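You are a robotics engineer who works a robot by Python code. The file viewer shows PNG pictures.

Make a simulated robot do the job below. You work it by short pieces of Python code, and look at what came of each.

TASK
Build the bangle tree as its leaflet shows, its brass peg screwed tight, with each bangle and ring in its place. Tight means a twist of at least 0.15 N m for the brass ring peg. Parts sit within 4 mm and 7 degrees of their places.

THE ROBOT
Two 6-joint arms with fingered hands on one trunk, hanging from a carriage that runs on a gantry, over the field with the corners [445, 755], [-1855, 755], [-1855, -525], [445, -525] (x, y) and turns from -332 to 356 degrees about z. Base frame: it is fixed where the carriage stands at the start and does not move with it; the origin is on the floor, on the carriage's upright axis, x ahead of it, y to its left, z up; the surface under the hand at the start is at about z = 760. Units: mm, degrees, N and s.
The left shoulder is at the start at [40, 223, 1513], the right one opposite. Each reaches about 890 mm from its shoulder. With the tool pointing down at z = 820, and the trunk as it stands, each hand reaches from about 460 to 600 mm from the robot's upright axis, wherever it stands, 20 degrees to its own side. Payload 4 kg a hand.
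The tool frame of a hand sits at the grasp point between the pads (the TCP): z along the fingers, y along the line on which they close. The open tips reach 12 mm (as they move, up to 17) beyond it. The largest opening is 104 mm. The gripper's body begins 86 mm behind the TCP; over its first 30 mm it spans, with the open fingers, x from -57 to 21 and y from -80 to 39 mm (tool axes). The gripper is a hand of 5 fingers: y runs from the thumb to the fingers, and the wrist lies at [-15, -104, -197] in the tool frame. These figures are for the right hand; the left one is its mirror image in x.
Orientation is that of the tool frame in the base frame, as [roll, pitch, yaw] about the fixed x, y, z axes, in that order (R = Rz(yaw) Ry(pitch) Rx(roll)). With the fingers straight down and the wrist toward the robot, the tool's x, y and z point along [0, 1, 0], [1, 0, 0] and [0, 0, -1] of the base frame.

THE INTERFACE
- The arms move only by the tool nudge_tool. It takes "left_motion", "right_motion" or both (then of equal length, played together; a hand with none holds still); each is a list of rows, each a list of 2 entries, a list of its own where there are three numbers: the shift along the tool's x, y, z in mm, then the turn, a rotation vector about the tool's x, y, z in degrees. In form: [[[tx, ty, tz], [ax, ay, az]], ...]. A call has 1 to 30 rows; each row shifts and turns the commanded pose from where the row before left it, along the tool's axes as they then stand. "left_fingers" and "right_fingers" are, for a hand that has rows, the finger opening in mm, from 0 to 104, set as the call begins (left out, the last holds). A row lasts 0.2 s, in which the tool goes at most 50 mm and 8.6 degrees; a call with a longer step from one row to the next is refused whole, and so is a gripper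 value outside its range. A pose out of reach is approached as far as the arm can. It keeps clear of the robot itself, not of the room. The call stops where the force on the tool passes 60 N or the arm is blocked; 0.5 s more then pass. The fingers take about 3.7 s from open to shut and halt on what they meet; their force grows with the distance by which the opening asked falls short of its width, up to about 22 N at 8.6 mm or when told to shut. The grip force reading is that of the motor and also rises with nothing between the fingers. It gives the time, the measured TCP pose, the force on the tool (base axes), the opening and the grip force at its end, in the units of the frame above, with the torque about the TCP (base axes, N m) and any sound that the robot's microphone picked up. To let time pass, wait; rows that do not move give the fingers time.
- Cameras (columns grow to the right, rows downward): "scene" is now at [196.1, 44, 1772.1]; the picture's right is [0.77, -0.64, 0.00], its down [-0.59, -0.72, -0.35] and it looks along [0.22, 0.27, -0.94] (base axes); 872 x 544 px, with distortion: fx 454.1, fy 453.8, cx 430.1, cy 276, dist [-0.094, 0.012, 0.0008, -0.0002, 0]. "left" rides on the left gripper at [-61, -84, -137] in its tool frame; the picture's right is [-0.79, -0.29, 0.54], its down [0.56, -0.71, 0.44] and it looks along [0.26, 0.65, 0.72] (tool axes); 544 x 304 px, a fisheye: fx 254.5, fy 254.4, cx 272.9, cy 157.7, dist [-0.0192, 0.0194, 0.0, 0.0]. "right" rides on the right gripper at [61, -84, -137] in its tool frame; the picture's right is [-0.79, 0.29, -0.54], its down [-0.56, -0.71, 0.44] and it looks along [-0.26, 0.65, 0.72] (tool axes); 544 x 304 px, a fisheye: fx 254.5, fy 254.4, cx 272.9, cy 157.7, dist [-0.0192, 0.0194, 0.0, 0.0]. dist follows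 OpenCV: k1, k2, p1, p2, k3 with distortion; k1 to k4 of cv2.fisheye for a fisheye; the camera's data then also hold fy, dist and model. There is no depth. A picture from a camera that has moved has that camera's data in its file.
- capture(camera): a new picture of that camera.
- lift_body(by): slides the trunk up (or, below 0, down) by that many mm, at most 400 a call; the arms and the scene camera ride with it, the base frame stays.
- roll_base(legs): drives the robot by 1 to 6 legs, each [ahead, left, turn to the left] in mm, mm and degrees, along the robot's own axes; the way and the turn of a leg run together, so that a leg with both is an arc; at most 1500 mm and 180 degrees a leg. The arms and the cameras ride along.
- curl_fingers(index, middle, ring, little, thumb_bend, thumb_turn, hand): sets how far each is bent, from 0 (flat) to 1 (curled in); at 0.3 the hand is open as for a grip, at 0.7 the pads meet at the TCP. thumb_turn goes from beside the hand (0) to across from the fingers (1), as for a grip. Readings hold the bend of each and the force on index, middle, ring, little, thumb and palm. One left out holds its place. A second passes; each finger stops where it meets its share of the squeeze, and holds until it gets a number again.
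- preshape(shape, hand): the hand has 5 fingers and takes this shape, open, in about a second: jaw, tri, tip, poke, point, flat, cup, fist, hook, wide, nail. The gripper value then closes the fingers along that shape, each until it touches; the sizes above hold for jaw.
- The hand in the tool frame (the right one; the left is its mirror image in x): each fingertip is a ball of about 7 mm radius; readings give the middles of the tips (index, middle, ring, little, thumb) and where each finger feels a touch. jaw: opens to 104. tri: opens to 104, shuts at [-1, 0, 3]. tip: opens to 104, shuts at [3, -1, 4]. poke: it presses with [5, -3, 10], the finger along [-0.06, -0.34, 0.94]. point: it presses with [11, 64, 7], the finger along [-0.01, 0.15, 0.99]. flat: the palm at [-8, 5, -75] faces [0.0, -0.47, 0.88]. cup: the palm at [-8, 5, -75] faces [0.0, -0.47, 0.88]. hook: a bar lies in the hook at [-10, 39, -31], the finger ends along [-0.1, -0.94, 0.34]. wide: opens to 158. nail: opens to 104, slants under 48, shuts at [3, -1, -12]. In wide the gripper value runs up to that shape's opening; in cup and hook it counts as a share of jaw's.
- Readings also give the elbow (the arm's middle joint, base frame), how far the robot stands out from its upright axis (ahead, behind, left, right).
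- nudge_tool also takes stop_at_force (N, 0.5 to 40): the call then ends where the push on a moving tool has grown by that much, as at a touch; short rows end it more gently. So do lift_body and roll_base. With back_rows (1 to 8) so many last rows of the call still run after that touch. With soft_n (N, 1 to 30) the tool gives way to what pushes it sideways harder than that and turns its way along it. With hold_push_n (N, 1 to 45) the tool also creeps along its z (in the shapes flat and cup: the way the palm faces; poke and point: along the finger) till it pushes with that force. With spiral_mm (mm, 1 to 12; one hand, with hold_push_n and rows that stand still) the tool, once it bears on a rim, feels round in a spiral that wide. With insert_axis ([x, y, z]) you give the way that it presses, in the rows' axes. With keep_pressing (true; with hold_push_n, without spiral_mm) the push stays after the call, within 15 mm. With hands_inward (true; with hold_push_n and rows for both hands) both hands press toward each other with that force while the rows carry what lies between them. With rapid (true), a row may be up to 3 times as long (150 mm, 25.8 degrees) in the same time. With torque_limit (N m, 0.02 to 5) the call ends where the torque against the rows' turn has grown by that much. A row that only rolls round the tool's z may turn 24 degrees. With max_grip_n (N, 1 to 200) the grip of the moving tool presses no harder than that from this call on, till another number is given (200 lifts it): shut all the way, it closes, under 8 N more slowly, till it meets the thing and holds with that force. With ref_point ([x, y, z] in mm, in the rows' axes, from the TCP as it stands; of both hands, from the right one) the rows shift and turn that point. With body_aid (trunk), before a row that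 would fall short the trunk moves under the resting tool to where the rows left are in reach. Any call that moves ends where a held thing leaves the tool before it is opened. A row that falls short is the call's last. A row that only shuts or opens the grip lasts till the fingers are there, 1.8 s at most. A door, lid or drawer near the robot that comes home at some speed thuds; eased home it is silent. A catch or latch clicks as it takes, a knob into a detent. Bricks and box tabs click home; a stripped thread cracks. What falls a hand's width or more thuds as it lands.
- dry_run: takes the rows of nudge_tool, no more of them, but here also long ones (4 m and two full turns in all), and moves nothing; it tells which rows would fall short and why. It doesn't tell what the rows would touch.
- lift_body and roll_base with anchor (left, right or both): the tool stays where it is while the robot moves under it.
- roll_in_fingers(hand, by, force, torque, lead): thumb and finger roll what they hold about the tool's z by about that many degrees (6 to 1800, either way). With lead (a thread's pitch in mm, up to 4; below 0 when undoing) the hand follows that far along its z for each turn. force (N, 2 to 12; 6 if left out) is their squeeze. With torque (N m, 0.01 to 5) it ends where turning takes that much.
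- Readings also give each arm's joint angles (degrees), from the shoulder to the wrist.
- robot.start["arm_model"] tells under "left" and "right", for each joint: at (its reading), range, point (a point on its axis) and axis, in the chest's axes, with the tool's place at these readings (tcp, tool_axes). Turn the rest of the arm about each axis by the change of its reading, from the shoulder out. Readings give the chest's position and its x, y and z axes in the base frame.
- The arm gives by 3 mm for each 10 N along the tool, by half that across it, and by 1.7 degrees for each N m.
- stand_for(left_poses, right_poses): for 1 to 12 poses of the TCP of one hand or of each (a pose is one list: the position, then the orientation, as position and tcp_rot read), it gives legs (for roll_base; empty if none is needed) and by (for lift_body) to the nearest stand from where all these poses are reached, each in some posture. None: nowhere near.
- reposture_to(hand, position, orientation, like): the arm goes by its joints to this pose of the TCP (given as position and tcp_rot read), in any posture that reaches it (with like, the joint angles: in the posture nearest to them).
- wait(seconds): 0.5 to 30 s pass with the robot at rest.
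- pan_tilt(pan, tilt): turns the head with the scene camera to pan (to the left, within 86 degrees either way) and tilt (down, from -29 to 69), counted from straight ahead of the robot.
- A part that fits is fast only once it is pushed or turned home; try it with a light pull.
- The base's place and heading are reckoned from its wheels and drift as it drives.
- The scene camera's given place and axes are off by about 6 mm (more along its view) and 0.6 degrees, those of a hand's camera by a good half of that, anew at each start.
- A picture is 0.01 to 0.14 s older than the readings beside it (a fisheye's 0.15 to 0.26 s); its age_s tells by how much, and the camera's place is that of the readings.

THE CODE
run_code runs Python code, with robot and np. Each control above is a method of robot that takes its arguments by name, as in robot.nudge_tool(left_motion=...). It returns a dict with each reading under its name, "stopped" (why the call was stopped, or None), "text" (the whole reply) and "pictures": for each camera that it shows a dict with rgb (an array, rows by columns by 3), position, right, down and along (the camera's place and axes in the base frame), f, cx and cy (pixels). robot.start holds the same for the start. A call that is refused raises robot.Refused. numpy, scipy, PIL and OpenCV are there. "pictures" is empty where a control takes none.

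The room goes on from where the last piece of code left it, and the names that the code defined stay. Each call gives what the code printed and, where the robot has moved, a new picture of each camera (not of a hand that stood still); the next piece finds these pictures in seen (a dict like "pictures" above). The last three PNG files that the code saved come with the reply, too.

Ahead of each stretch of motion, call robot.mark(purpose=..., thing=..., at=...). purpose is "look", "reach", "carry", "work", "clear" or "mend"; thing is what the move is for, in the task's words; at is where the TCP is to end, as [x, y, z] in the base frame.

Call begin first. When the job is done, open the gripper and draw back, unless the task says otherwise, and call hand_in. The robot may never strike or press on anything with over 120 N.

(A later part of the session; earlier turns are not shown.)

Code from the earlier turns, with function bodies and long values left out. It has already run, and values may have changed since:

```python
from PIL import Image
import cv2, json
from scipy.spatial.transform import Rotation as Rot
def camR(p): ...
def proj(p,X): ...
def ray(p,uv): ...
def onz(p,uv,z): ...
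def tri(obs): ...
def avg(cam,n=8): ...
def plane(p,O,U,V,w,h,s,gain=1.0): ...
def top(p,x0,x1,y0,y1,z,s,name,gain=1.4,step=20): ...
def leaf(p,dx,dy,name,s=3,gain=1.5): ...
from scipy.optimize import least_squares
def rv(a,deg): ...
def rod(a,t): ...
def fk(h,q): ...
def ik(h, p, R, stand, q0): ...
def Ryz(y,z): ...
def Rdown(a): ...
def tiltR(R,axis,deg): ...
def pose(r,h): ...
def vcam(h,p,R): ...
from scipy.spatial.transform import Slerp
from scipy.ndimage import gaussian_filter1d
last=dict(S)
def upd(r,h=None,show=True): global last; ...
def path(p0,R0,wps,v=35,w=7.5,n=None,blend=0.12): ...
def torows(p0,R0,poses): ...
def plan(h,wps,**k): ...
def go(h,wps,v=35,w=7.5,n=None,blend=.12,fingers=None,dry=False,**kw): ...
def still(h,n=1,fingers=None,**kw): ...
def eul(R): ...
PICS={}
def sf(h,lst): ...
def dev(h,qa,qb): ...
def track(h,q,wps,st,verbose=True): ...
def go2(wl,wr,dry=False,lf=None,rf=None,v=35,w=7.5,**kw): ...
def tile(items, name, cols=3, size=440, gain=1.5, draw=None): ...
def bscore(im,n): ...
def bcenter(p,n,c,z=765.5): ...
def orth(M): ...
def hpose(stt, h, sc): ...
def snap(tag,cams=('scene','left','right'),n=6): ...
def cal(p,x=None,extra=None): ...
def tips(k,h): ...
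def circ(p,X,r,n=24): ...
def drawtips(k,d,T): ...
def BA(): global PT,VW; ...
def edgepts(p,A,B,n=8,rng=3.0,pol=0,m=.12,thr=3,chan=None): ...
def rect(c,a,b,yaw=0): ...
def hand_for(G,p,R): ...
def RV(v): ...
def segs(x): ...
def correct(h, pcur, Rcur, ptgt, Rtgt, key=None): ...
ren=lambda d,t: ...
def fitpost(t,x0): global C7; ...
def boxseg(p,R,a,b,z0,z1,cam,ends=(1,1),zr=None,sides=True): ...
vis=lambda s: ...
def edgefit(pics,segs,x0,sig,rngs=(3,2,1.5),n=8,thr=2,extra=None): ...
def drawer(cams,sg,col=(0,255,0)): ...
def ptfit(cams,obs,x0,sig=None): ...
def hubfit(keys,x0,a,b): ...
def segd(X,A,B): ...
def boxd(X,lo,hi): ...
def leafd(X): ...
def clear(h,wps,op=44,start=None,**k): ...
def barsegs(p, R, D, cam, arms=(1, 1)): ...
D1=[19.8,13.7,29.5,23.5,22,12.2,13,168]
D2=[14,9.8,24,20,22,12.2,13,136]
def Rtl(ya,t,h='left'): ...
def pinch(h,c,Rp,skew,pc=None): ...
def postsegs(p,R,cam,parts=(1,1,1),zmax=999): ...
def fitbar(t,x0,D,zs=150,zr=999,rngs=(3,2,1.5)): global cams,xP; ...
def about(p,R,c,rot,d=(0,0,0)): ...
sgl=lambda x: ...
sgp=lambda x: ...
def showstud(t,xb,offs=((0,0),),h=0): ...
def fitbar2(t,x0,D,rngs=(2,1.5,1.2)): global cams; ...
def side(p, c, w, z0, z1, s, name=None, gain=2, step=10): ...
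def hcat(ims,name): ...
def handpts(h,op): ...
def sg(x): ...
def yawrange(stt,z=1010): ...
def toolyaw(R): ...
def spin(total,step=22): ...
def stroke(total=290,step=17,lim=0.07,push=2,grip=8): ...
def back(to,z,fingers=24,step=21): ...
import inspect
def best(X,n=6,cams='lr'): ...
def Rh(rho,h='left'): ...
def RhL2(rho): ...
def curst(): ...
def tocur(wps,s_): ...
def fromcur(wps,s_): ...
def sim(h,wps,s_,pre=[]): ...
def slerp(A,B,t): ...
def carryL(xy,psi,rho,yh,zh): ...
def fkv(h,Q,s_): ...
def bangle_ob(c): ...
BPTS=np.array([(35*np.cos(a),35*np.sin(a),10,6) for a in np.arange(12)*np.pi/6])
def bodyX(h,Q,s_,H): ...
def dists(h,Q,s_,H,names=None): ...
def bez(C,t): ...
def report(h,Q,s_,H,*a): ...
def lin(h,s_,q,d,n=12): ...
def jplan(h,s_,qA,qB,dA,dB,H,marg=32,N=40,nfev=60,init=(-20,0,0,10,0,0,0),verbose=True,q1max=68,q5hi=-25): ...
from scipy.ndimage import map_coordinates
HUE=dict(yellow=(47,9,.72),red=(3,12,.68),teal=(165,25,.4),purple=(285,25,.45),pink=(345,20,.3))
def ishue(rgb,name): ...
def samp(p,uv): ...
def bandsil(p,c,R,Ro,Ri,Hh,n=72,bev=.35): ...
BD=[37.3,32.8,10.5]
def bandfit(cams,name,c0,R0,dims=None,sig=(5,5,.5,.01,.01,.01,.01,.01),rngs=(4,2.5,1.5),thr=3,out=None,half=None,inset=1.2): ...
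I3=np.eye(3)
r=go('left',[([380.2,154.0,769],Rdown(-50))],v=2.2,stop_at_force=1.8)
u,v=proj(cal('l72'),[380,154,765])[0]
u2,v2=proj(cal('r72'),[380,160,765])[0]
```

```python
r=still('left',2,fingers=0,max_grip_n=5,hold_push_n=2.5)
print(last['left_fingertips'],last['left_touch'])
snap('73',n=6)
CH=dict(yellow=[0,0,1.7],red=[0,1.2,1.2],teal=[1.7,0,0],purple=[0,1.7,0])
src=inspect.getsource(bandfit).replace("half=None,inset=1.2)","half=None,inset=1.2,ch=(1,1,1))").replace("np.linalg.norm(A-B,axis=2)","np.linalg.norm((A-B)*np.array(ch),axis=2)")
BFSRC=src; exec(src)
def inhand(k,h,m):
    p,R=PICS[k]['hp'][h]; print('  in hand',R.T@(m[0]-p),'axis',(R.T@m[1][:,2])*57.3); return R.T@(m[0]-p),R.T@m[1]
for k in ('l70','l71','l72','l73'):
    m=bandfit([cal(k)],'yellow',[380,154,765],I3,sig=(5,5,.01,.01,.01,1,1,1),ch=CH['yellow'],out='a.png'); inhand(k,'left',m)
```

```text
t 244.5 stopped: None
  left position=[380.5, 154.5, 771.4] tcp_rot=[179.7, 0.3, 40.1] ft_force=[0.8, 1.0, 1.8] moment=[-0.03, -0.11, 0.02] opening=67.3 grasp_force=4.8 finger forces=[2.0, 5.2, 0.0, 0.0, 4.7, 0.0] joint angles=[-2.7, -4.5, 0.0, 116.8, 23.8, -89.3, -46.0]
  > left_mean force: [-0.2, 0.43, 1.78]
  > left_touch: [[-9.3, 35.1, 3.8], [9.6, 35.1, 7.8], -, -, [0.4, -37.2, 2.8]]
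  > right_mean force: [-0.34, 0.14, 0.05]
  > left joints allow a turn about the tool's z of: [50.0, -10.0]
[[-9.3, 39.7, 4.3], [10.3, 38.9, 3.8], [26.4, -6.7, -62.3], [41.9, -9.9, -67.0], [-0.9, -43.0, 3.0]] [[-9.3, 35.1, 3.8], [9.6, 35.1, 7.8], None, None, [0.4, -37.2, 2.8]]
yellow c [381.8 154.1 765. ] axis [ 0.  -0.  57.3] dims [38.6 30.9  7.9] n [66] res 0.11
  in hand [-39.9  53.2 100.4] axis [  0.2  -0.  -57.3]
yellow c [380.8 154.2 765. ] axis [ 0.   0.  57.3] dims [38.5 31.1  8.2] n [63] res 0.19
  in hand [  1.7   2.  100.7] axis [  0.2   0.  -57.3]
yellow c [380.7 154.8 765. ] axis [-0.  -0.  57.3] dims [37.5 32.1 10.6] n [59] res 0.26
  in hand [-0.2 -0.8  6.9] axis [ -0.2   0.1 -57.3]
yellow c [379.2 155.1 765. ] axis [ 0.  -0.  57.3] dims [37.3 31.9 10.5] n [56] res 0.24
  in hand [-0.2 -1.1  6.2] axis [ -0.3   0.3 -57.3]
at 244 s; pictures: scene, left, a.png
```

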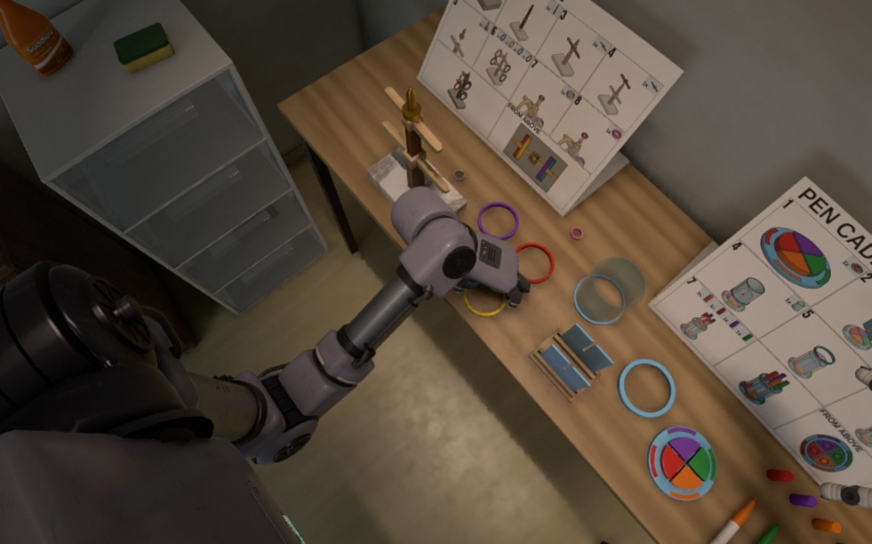

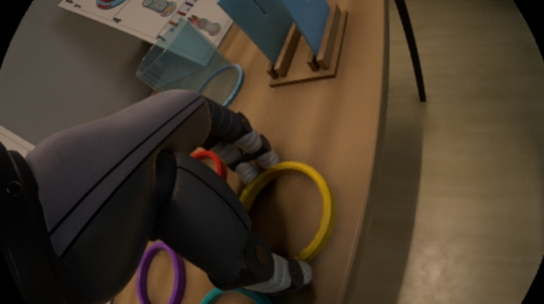

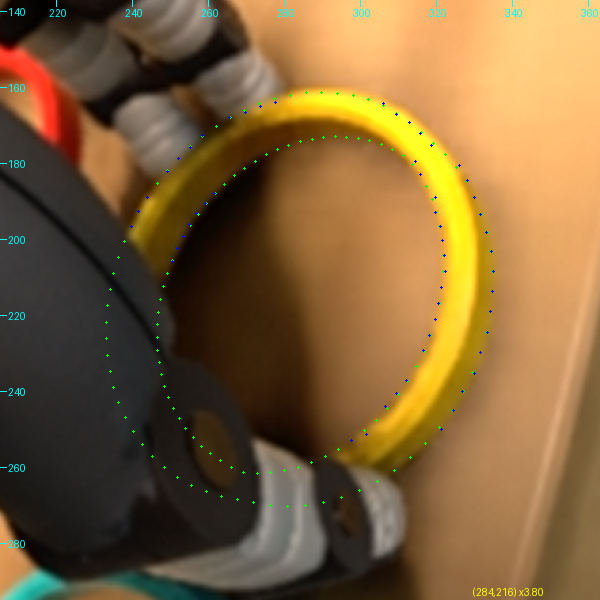

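```python
BD=[37.3,32.1,10.5]
robot.mark(purpose='carry',thing='yellow bangle',at=[416,432,941])
pl,Rl=pose(last,'left')
r=go('left',[(pl+[0,0,24],None)],v=9)
print(last['left_fingertips'],last['left_touch'])
snap('74',n=6)
def held(k,h,name,G,out='a.png',extra=(),sig=(3,3,1.5,4,4,.01,.01,.01)):
    p,R=PICS[k]['hp'][h]; m=bandfit([cal(k)]+[cal(e) for e in extra],name,p+R@G[0],R@G[1],sig=sig,ch=CH[name],out=out); return m,inhand(k,h,m)
G0=(np.array([-.2,-1.1,6.2]),np.diag([1.,-1,-1]))
m,G=held('l73','left','yellow',G0); m,G=held('l74','left','yellow',G0)
u2,v2=proj(cal('r74'),[380,160,790])[0]
tile([('l73',282,214,75),('l74',282,214,75),('r74',u2,v2,30)],'b.png',3,600,2)
```

```text
t 245.8 stopped: None
  left position=[379.3, 155.6, 793.8] tcp_rot=[179.6, 0.3, 40.1] ft_force=[-0.8, -0.2, -0.3] moment=[0.0, -0.01, 0.0] opening=66.7 grasp_force=5.3 finger forces=[2.4, 2.4, 0.1, 0.0, 4.8, 0.0] joint angles=[-1.7, -4.7, 0.0, 120.1, 23.5, -93.2, -44.4]
  > left_touch: [[-8.7, 34.4, 4.2], [8.0, 34.4, 4.5], -, -, [-1.1, -36.4, 3.6]]
  > left joints allow a turn about the tool's z of: [40.0, -10.0]
[[-9.3, 39.7, 4.3], [10.3, 38.9, 3.8], [27.4, -4.7, -63.5], [43.2, -8.7, -69.8], [-0.9, -43.0, 3.0]] [[-8.7, 34.4, 4.2], [8.0, 34.4, 4.5], None, None, [-1.1, -36.4, 3.6]]
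yellow c [378.5 155.4 766.3] axis [ 0.9 -0.6 57.3] dims [37.3 32.1 10.5] n [58] res 0.2
  in hand [-0.5 -1.7  4.9] axis [  0.    1.3 -57.3]
yellow c [377.8 156.5 788.9] axis [ 2.  -0.1 57.3] dims [37.3 32.1 10.5] n [44] res 0.26
  in hand [-0.5 -1.7  4.9] axis [  1.3   1.6 -57.3]
at 246 s; pictures: scene, left, a.png, b.png
```

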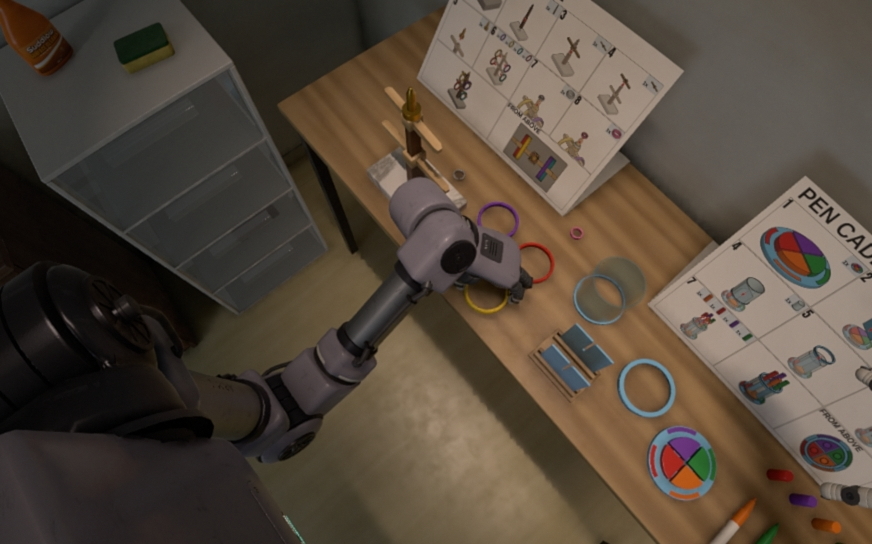

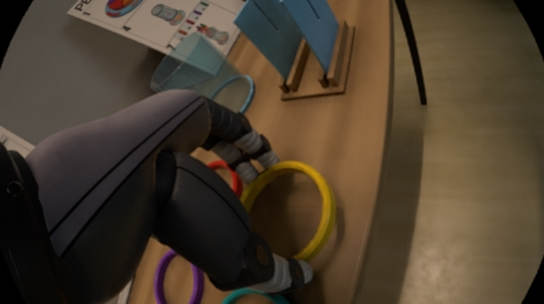

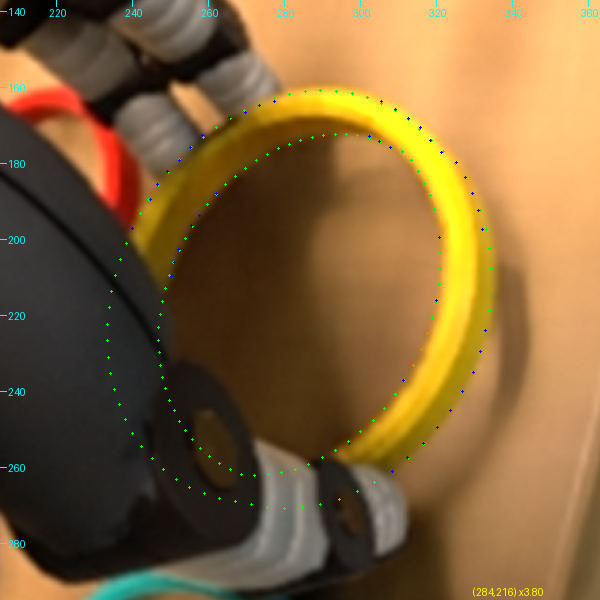

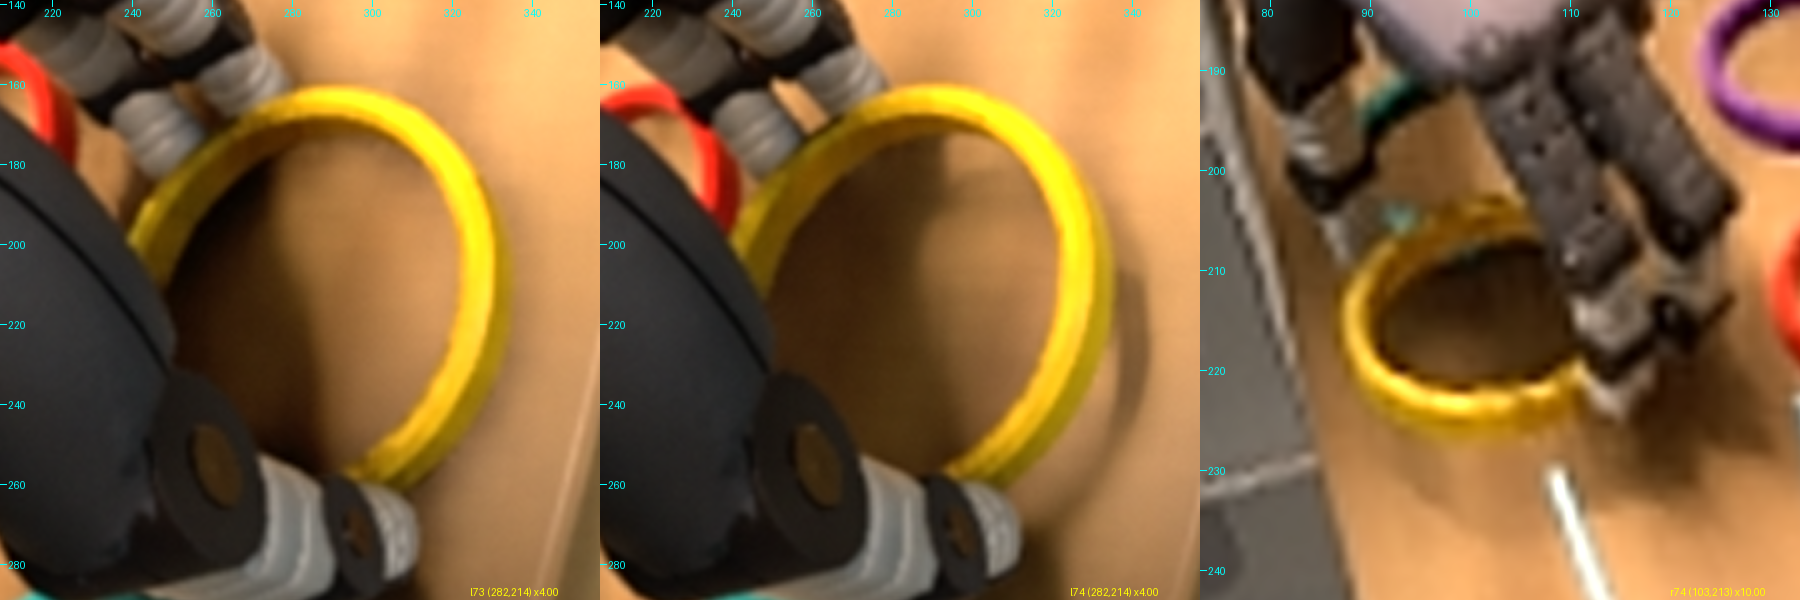

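```python
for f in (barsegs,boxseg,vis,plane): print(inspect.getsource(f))
print(D1,D2)
c=cal('s74'); top(c,380,450,290,480,972.5,8,'a.png',1.6,10); top(c,380,450,290,480,883.5,8,'b.png',1.6,10)
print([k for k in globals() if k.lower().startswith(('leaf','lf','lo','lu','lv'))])
print(best([620,250,815],14))
```

```text
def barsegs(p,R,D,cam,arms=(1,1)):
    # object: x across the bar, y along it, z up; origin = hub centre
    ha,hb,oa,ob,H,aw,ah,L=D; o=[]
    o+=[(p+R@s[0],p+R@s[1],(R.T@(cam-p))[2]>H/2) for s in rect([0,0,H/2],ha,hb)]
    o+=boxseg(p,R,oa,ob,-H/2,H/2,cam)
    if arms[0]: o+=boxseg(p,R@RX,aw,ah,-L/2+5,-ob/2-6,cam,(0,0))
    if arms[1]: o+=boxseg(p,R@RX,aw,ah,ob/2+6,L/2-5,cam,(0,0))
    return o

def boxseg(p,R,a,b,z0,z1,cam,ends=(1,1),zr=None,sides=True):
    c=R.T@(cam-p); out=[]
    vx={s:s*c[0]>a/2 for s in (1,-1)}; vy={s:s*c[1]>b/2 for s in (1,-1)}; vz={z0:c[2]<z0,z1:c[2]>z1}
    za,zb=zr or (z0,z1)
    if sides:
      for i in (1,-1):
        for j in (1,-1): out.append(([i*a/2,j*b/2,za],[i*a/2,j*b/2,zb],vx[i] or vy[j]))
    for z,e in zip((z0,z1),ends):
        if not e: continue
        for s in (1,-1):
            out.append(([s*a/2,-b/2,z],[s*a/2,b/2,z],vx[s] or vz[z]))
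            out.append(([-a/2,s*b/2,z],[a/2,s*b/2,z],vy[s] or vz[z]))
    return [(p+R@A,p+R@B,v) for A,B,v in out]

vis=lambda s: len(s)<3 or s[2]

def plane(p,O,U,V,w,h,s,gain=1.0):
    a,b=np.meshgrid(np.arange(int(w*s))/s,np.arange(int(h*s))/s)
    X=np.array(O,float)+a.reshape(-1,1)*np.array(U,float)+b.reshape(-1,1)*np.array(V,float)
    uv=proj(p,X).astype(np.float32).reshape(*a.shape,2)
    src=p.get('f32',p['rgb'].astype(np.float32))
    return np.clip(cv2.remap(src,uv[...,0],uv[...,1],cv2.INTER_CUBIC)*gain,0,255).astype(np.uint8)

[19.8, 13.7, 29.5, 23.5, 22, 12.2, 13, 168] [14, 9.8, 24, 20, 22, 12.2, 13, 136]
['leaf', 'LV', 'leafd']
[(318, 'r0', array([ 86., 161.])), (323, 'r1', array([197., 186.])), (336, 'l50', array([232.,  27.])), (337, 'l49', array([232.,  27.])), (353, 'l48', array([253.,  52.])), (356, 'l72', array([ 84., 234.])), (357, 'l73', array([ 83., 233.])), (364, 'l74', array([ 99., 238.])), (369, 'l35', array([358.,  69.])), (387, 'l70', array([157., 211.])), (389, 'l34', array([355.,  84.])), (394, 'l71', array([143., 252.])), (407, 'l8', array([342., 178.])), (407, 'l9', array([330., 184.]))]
at 246 s; pictures: a.png, b.png
```

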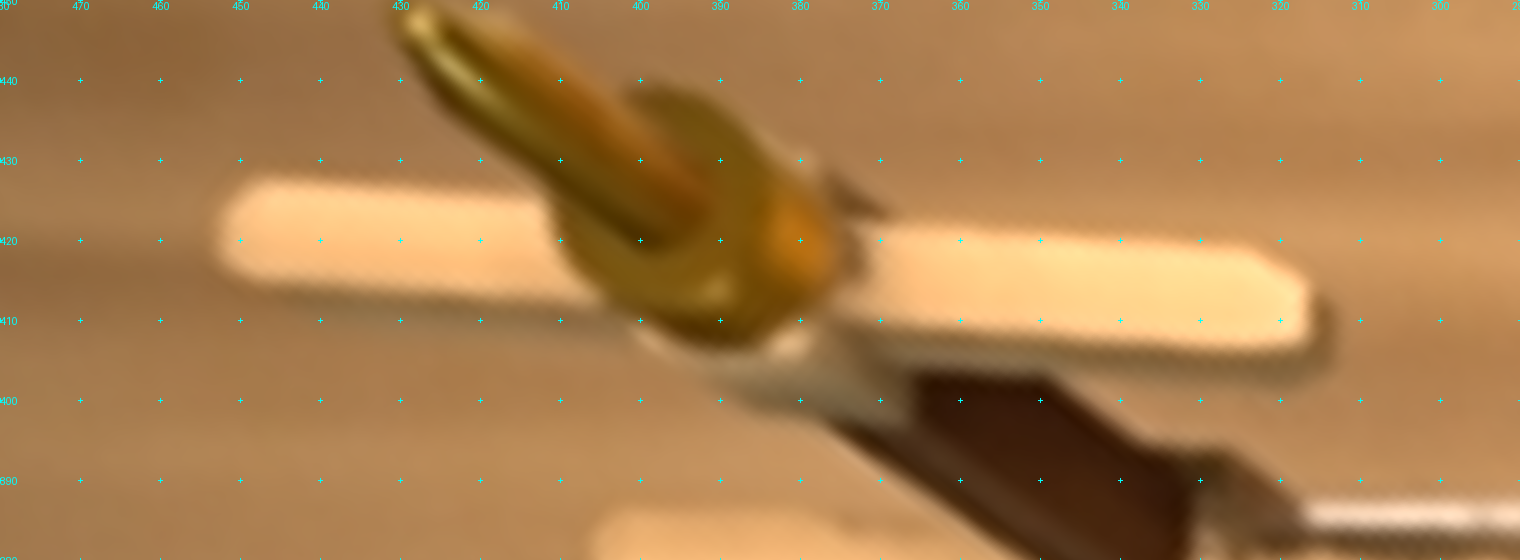

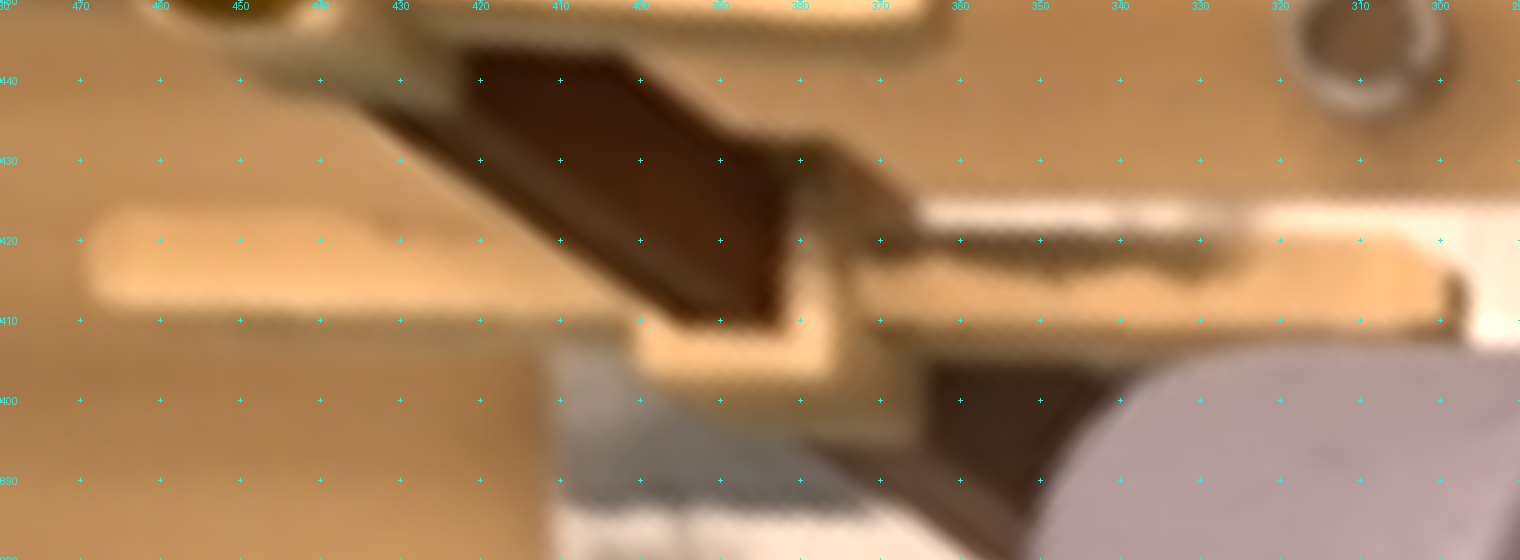

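```python
Vl=np.array([736-590,0,1025-762.]); Vl/=np.linalg.norm(Vl)
O=np.array([590,325,762.])+Vl*105
ims=[Image.fromarray(plane(cal(k),O,[0,-1,0],-Vl,150,105,6,2)) for k in ('s74','r1','l35','l48','l34','l8')]
W=Image.new('RGB',(1800,1890))
for i,im in enumerate(ims): W.paste(im,((i%2)*900,(i//2)*630))
W.save('a.png')
```

```text
at 246 s; pictures: a.png
```

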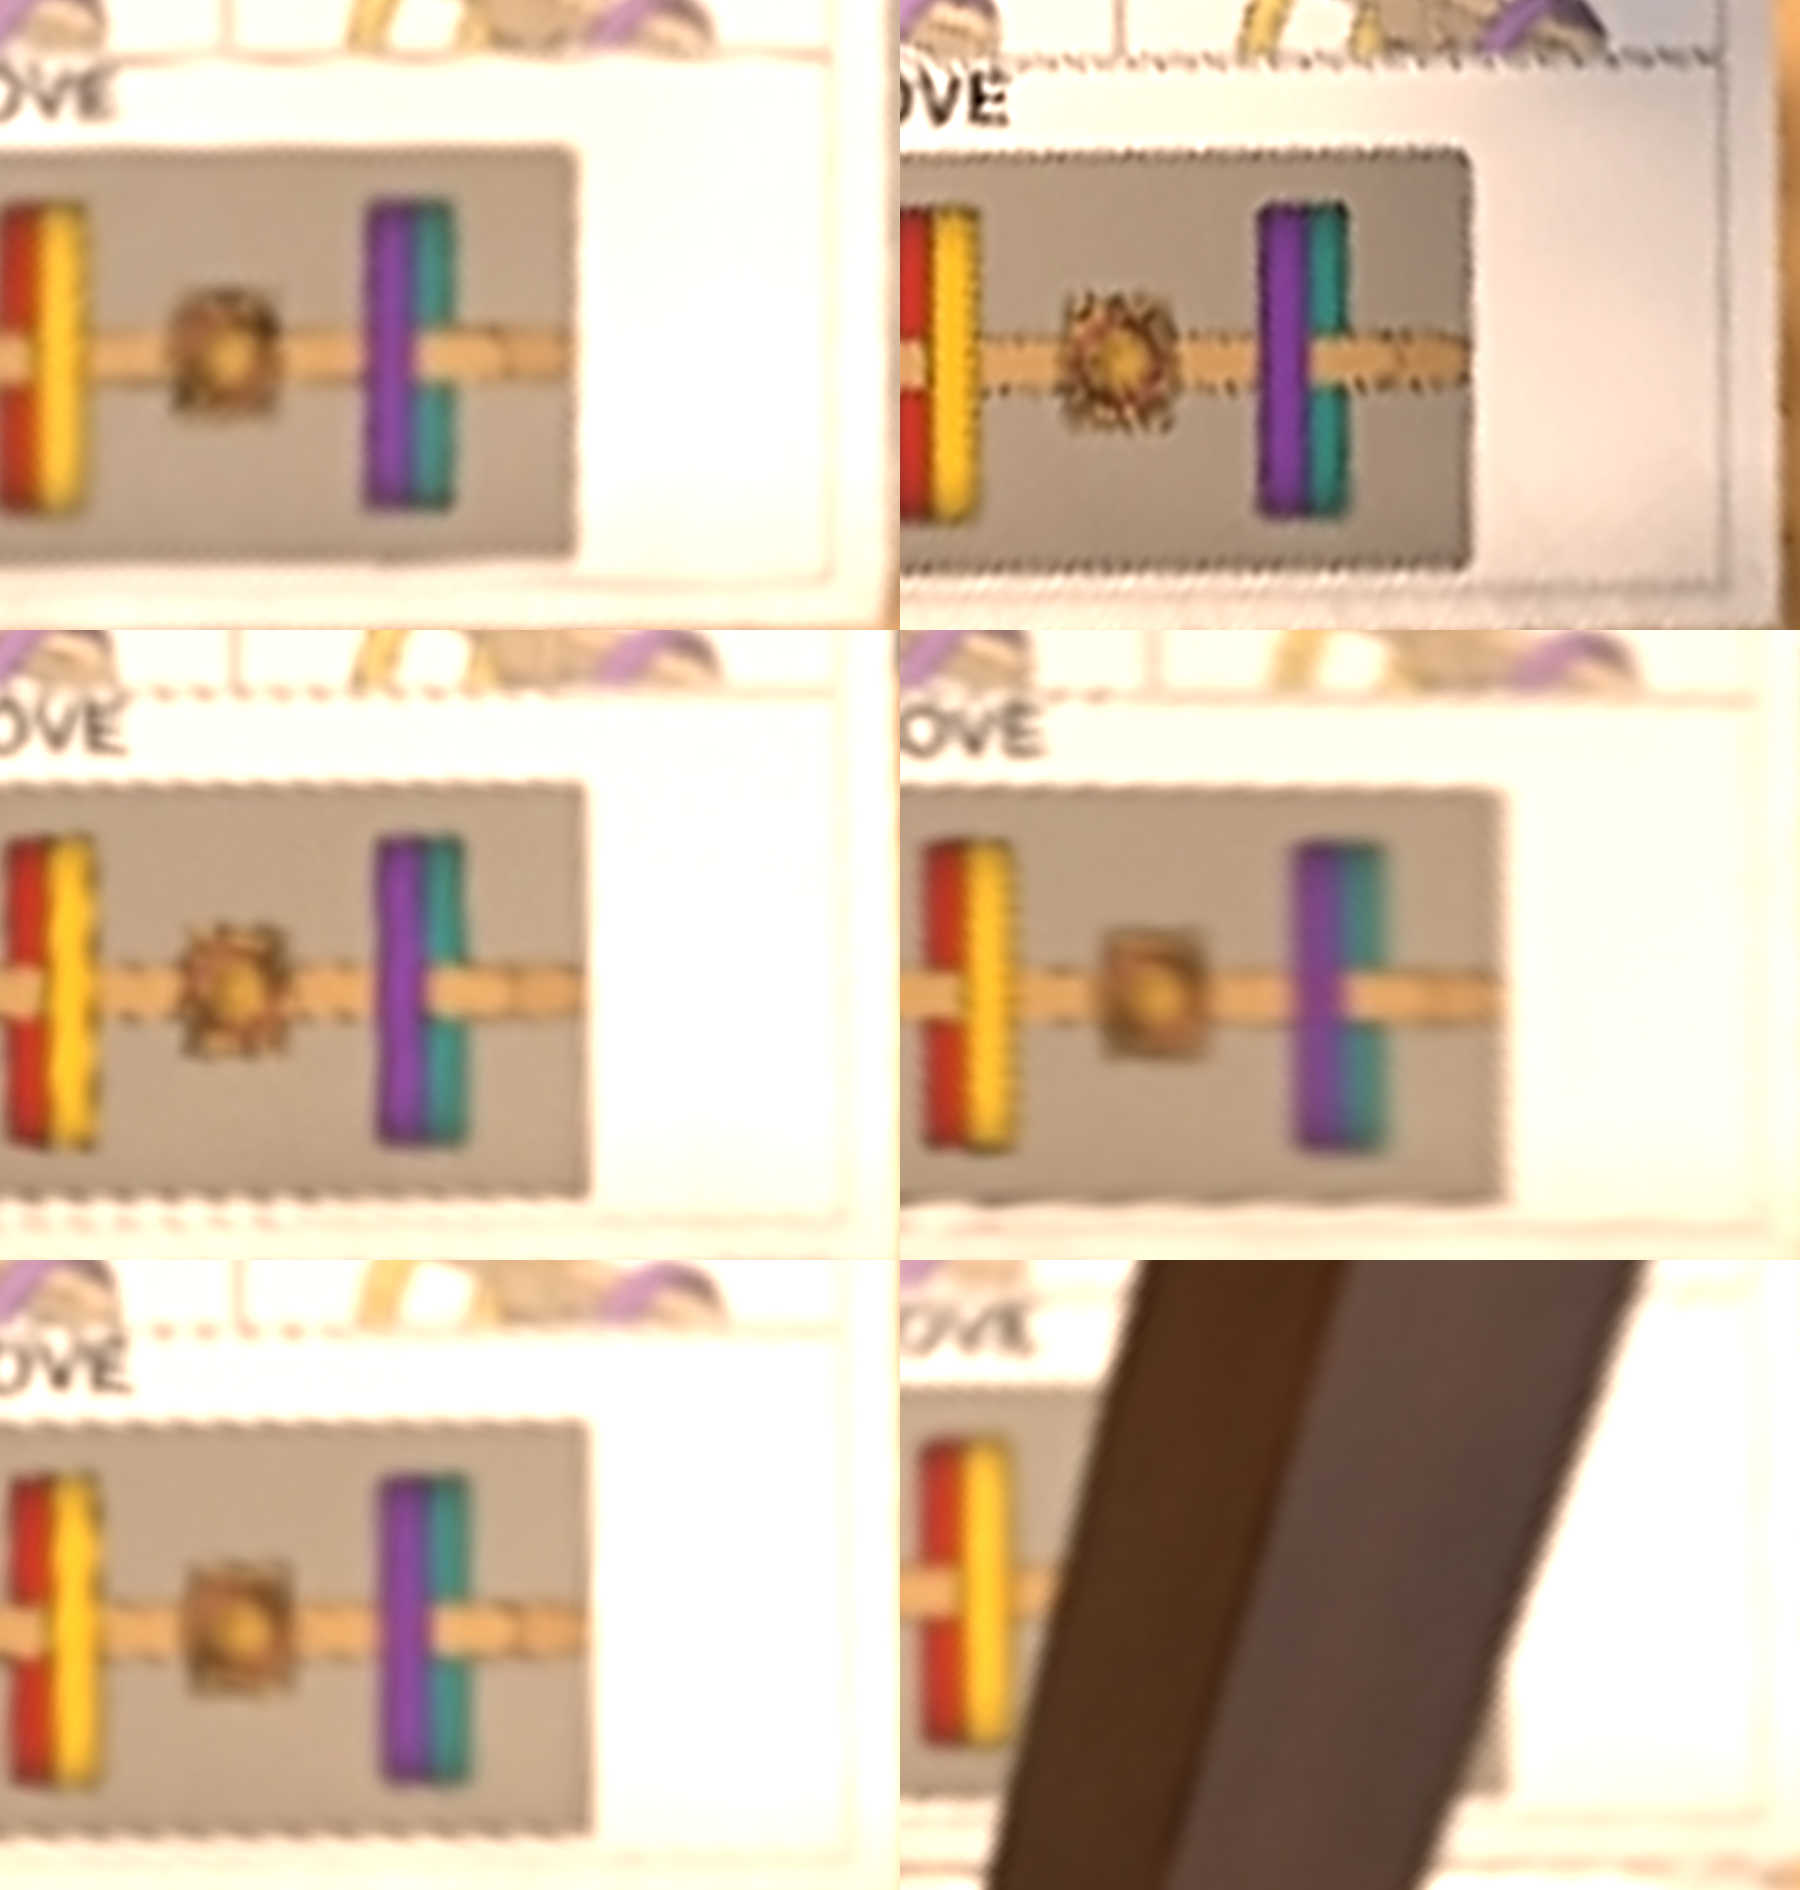

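```python
def qposes(h,Q,s_,v=38,w=7.8,slow=(0,0),vs=14,start=None):
    p,R,_=fkv(h,Q,s_); N=len(p)
    dp=np.linalg.norm(np.diff(p,axis=0),axis=1); da=np.degrees(Rot.from_matrix(np.transpose(R[:-1],(0,2,1))@R[1:]).magnitude()); dj=np.abs(np.diff(Q,axis=0)).max(1)
    L=np.cumsum(dp); e=np.minimum(np.clip((L-slow[0])/40,0,1) if slow[0] else 1,np.clip((L[-1]-L-slow[1])/50,0,1) if slow[1] else 1)
    s=np.r_[0,np.cumsum(np.maximum(np.maximum(dp/(vs+(v-vs)*e),da/w),dj/11))+1e-9*np.arange(1,N)]
    n=int(np.ceil(s[-1]+1.15)); vel=np.ones(n); vel[0]=.5; vel[-1]=.35; u=np.cumsum(vel)/vel.sum()*s[-1]*(1-1e-12)
    P=np.stack([np.interp(u,s,p[:,i]) for i in range(3)],1); RR=Slerp(s,Rot.from_matrix(R))(u).as_matrix()
    p0,R0=start or pose(last,h); k=(1-u/s[-1])[:,None]; P=P+(p0-p[0])*k; dr=Rot.from_matrix(R0@R[0].T).as_rotvec()
    return [(P[i],Rot.from_rotvec(dr*k[i]).as_matrix()@RR[i]) for i in range(n)]
def goq(h,Q,s_,dry=False,fingers=None,kw={},**k):
    rows=torows(*pose(last,h),qposes(h,Q,s_,**k))
    if dry: print(len(rows),robot.dry_run(**{h+'_motion':rows[:30]})['text']); return
    a={h+'_motion':rows}
    if fingers is not None: a[h+'_fingers']=fingers
    return upd(robot.nudge_tool(**a,**kw),h)
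def qnow(h): return ik(h,*pose(last,h),curst(),last[h+'_joint angles'])[0]
S2=curst()
GY=np.array([-.4,-1.4,5.7])
RY=rv([0,0,1],-2.5)@Rh(47); CY=np.array([419.3,424.9,940.8])
pY=CY+[0,2,7]-RY@GY
qB,e,_,_=ik('left',pY,RY,S2,[10,45,0,60,115,-75,20]); print(pY,qB,e)
BPTS[:,2]=6; HLb=np.r_[handpts('left',70),BPTS]
QY=jplan('left',S2,qnow('left'),qB,[-5,3,12],RY@[0,0,-46],HLb,marg=36)
goq('left',QY,S2,dry=True,slow=(0,45),vs=16)
```

```text
[420.2 432.6 946.5] [  7.9  61.2   0.   74.7 123.6 -80.   45.9] 7.233821688464481e-13
  2770 len 574.0 qmin [  -4.   -4.    0.   59.   24. -108.  -44.] qmax [ 19.  67.   0. 132. 124. -80.  46.]
    {'post': (21, 171, 36), 'table': (21, 0, 38), 'bar1': (10, 171, 16), 'bar2': (0, 165, 36), 'peg': (28, 171, 36)}
    [[379, 156, 794], [364, 169, 821], [325, 218, 844], [282, 280, 862], [259, 349, 882], [268, 414, 906], [306, 465, 931], [362, 495, 948], [414, 488, 948], [420, 433, 947]]
25 every row is in reach
left fingertips at the last pose, as now bent (base frame): [[454.0, 425.0, 925.0], [440.0, 426.0, 913.0], [400.0, 495.0, 934.0], [387.0, 501.0, 925.0], [391.0, 429.0, 979.0]]
at 246 s; pictures: scene
```

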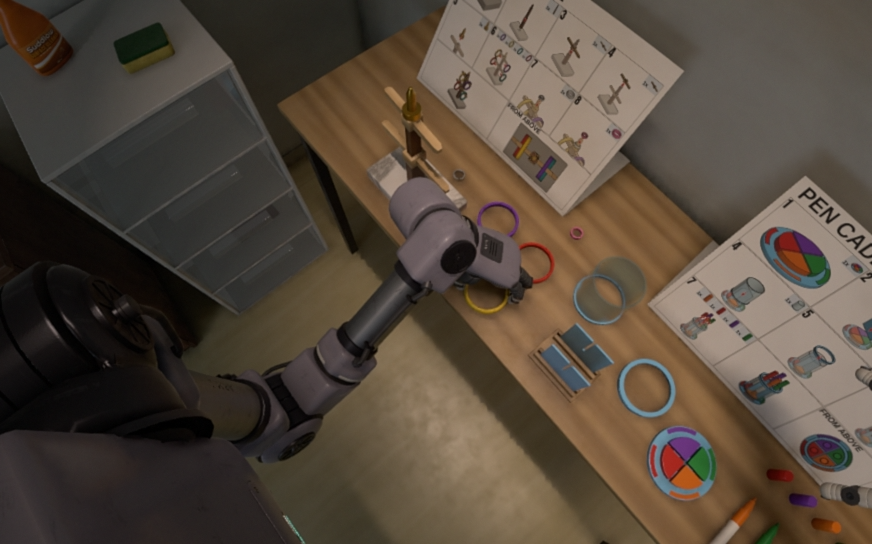

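```python
print(tri([(cal('s70'),(298,181)),(cal('s74'),(232,62))]))
QY=jplan('left',S2,qnow('left'),qB,[-5,3,12],RY@[0,0,-48]+[0,0,10],HLb,marg=36)
r=goq('left',QY,S2,slow=(0,45),vs=16)
print(last['left_fingertips'],last['left_touch'])
snap('75',n=6)
m,G=held('l75','left','yellow',G0)
```

```text
(array([286.9, 759.1, 881.6]), [1.0, 1.0])
  2847 len 587.0 qmin [  -5.   -4.    0.   60.   24. -107.  -44.] qmax [ 19.  68.   0. 132. 124. -80.  46.]
    {'post': (21, 171, 36), 'table': (21, 0, 38), 'bar1': (10, 171, 16), 'bar2': (0, 171, 36), 'peg': (28, 171, 36)}
    [[379, 156, 794], [364, 169, 821], [323, 219, 843], [279, 283, 860], [260, 355, 879], [272, 422, 903], [311, 476, 929], [366, 504, 951], [415, 492, 958], [420, 433, 947]]
t 251.5 stopped: None
  left position=[419.7, 431.1, 949.2] tcp_rot=[-90.9, 43.1, 176.8] ft_force=[0.2, -0.2, -0.4] moment=[0.0, -0.03, -0.03] opening=66.8 grasp_force=5.7 finger forces=[2.3, 2.7, 0.1, 0.1, 5.0, 0.0] joint angles=[7.4, 61.7, 0.0, 75.9, 123.6, -79.2, 46.4]
  > left_touch: [[-8.4, 35.4, 3.7], [9.6, 34.1, 3.8], -, -, [-0.2, -37.1, 3.3]]
  > left joints allow a turn about the tool's z of: [80.0, -40.0]
[[-9.3, 39.7, 4.3], [10.3, 38.9, 3.8], [27.4, -4.7, -63.5], [43.2, -8.7, -69.8], [0.8, -42.7, 3.9]] [[-8.4, 35.4, 3.7], [9.6, 34.1, 3.8], None, None, [-0.2, -37.1, 3.3]]
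yellow c [420.3 420.8 947.2] axis [ 1.9 57.1  3.9] dims [37.3 32.1 10.5] n [52] res 0.25
  in hand [ 0.6  1.3 10.4] axis [ -1.8  -2.9 -57.2]
at 251 s; pictures: scene, left, a.png
```

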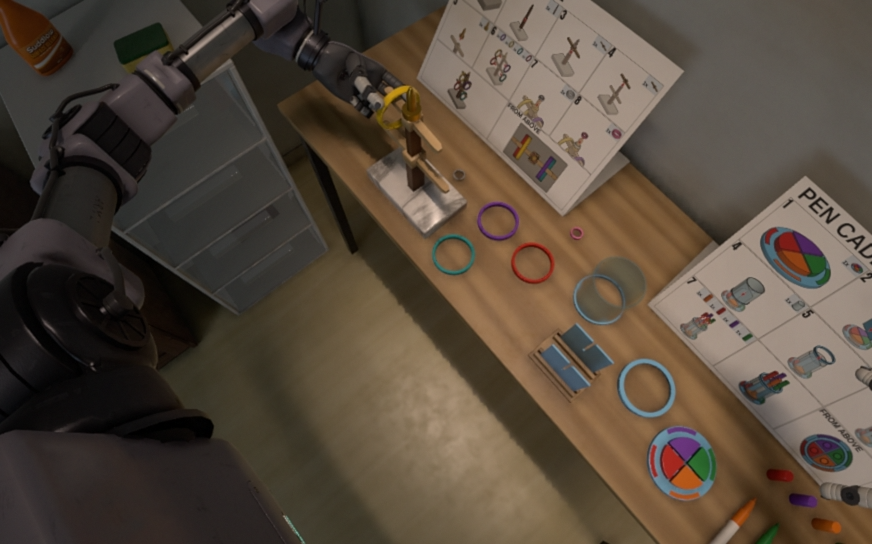

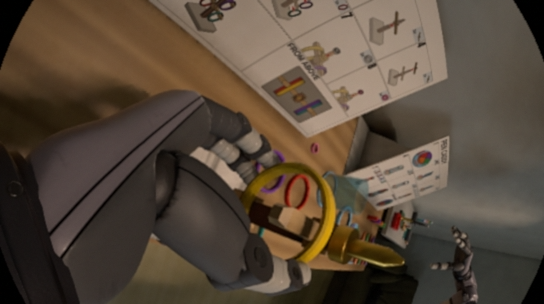

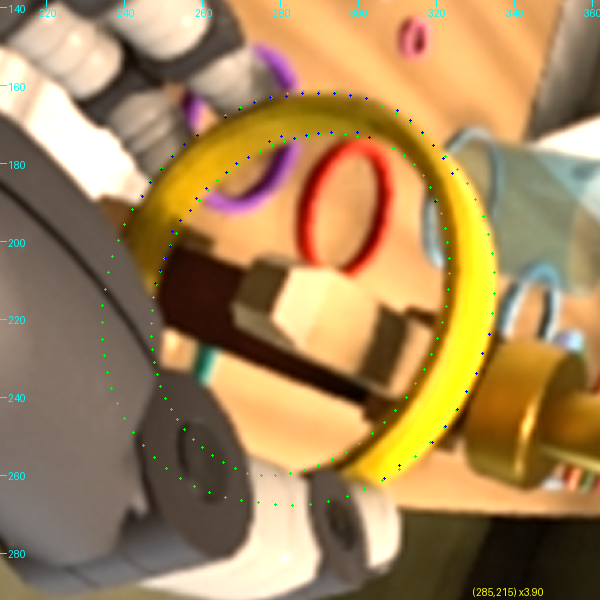

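```python
def armsegs(p,R,L,cam,sides=(1,-1),aw=12.2,ah=13,y0=22,ch=(7,2.6)):
    o=[]
    c=R.T@(cam-p)
    for s in sides:
        e=L/2-ch[0]; w2=aw/2-ch[1]
        for i in (1,-1):
            o.append(([i*aw/2,s*y0,ah/2],[i*aw/2,s*e,ah/2],True)); o.append(([i*aw/2,s*e,ah/2],[i*w2,s*L/2,ah/2-ch[1]],True))
            o.append(([i*aw/2,s*y0,-ah/2],[i*aw/2,s*e,-ah/2],i*c[0]>aw/2))
        o.append(([-w2,s*L/2,ah/2-ch[1]],[w2,s*L/2,ah/2-ch[1]],True)); o.append(([-w2,s*L/2,-ah/2+ch[1]],[w2,s*L/2,-ah/2+ch[1]],s*c[1]>L/2))
    return [(p+R@np.array(a),p+R@np.array(b),v) for a,b,v in o]
def circ(c,r,n=24): 
    a=np.arange(n+1)*2*np.pi/n; P=np.array(c)+np.c_[np.cos(a),np.sin(a),0*a]*r; return [(P[i],P[i+1]) for i in range(n)]
def overlay(keys,ctr,mm,bars=(),bands=(),extra=(),name='a.png',size=600,gain=1.8):
    cams={k:cal(k) for k in keys}; sg={k:sum([armsegs(p,R,L,c['position']) for p,R,L in bars],[])+list(extra) for k,c in cams.items()}
    d0=drawer(cams,sg)
    def dr(k,d,T):
        d0(k,d,T)
        for m in bands:
            for u,v in T(bandsil(cams[k],*m)[0]): d.ellipse((u-1,v-1,u+1,v+1),fill=(0,80,255))
    tile([(k,*proj(c,ctr)[0],int(mm*c['f']/np.linalg.norm(c['position']-ctr))) for k,c in cams.items()],name,min(3,len(keys)),size,gain,dr)
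B2=(np.array([416.8,385.3,966]),rv([0,0,1],-3.8),136); B1=(np.array([416,385.3,877]),rv([0,0,1],-1.1),168)
p,R=PICS['l75']['hp']['left']; mk=(p+R@GY,R@G0[1],*BD); print(mk[0],mk[1][:,2]*57.3)
m=bandfit([cal('l75'),cal('s75')],'yellow',mk[0],mk[1],sig=(3,3,3,4,4,.01,.01,.01),ch=CH['yellow'],out='b.png'); inhand('l75','left',m)
overlay(['l75','s75','r75'],np.array([418,410,955.]),65,[B2],[mk],circ([416.8,385.3,989],13.5)+circ([416.8,385.3,977],13.5))
```

```text
[419.4 425.5 949.9] [ 2.6 57.2  0.6]
yellow c [419.2 424.5 950.6] axis [ 0.6 57.2  3. ] dims [37.3 32.1 10.5] n [52, 71] res 0.31
  in hand [-0.8 -2.   6.6] axis [ -0.2  -3.1 -57.2]
at 251 s; pictures: b.png, a.png
```

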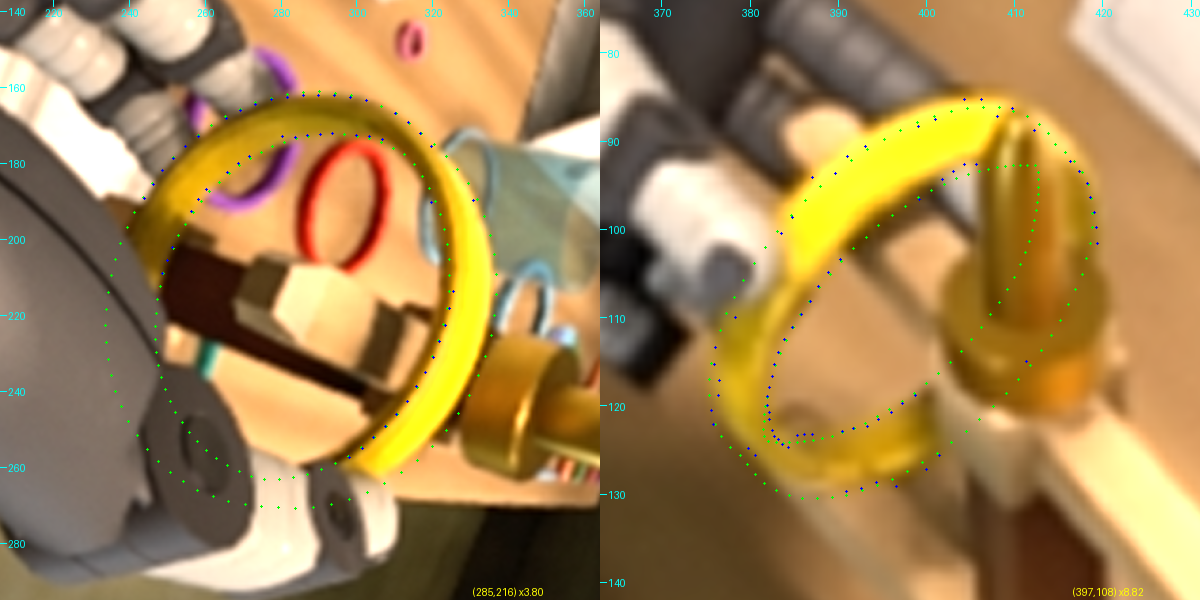

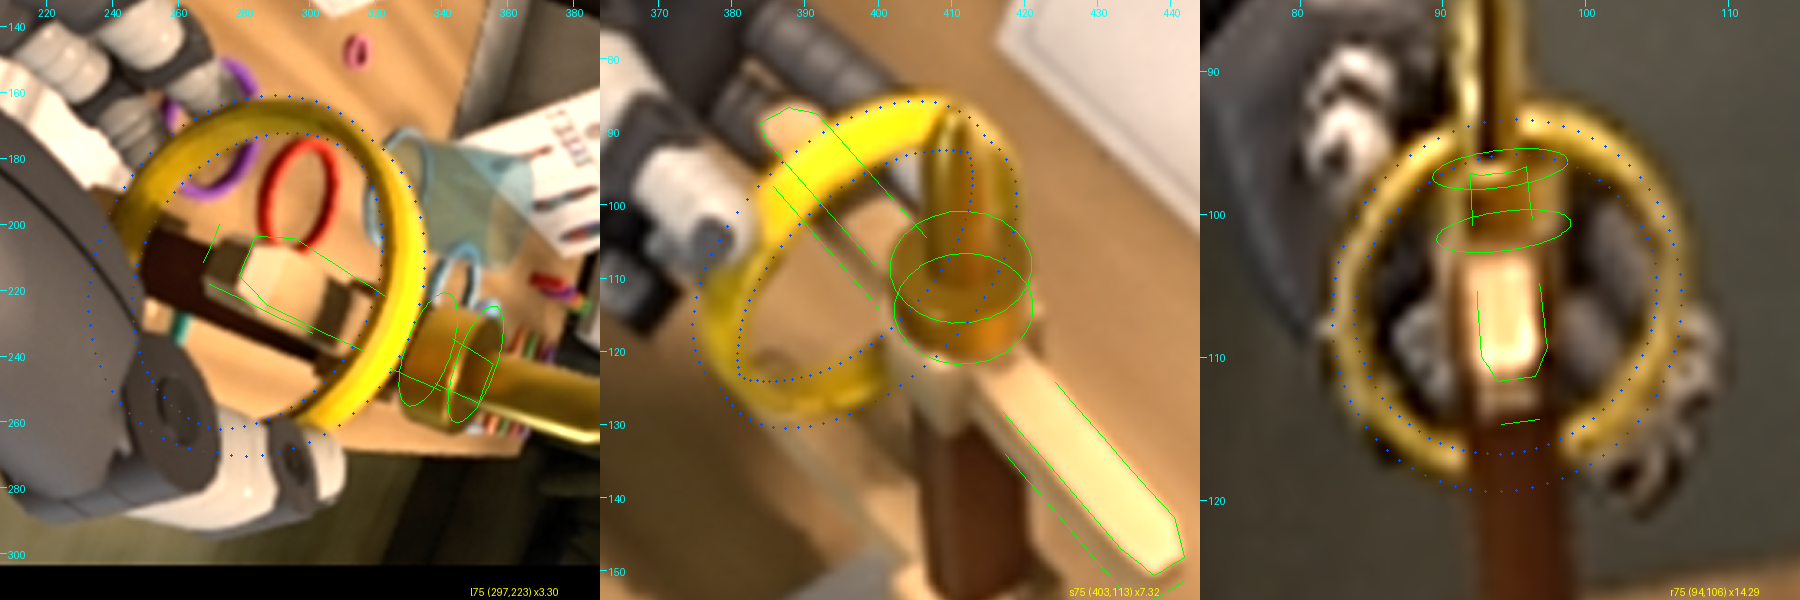

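```python
pl,Rl=pose(last,'left')
pt,Rt=about(pl,Rl,np.array([419.3,425.2,950.]),[-1.3,0,-0.3],[-0.8,-0.2,-9.2])
r=go('left',[(pt,Rt)],v=4)
print(last['left_fingertips'],last['left_touch'])
snap('76',n=6)
p,R=PICS['l76']['hp']['left']; mk=(p+R@GY,R@G0[1],*BD); print(mk[0],mk[1][:,2]*57.3)
m=bandfit([cal('l76'),cal('s76')],'yellow',mk[0],mk[1],sig=(3,3,3,4,4,.01,.01,.01),ch=CH['yellow']); inhand('l76','left',m)
overlay(['l76','s76','r76'],np.array([418,410,955.]),65,[B2],[mk],circ([416.8,385.3,989],13.5)+circ([416.8,385.3,977],13.5))
```

```text
t 252.6 stopped: None
  left position=[420.7, 428.3, 939.6] tcp_rot=[-88.5, 43.1, 178.5] ft_force=[-0.2, 0.1, 0.8] moment=[-0.03, 0.01, -0.02] opening=68.8 grasp_force=5.2 finger forces=[2.5, 2.1, 0.0, 0.0, 4.9, 0.1] joint angles=[8.1, 59.9, 0.0, 73.6, 123.5, -80.6, 45.2]
  > left_touch: [[-8.3, 35.9, 4.2], [7.3, 33.8, 2.6], -, -, [-0.8, -37.9, 2.3]]
  > left joints allow a turn about the tool's z of: [80.0, -40.0]
[[-9.3, 39.7, 4.3], [10.8, 38.1, 3.1], [27.4, -4.7, -63.5], [43.2, -8.7, -69.8], [-1.3, -42.9, 3.6]] [[-8.3, 35.9, 4.2], [7.3, 33.8, 2.6], None, None, [-0.8, -37.9, 2.3]]
[419.  423.9 940.5] [ 2.6 57.2 -1.1]
yellow c [419.5 424.8 940.6] axis [ 3.5 57.2  0.2] dims [37.3 32.1 10.5] n [42, 61] res 0.34
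  in hand [-0.8 -1.1  4.8] axis [ -1.5  -0.3 -57.3]
at 253 s; pictures: scene, left, a.png
```

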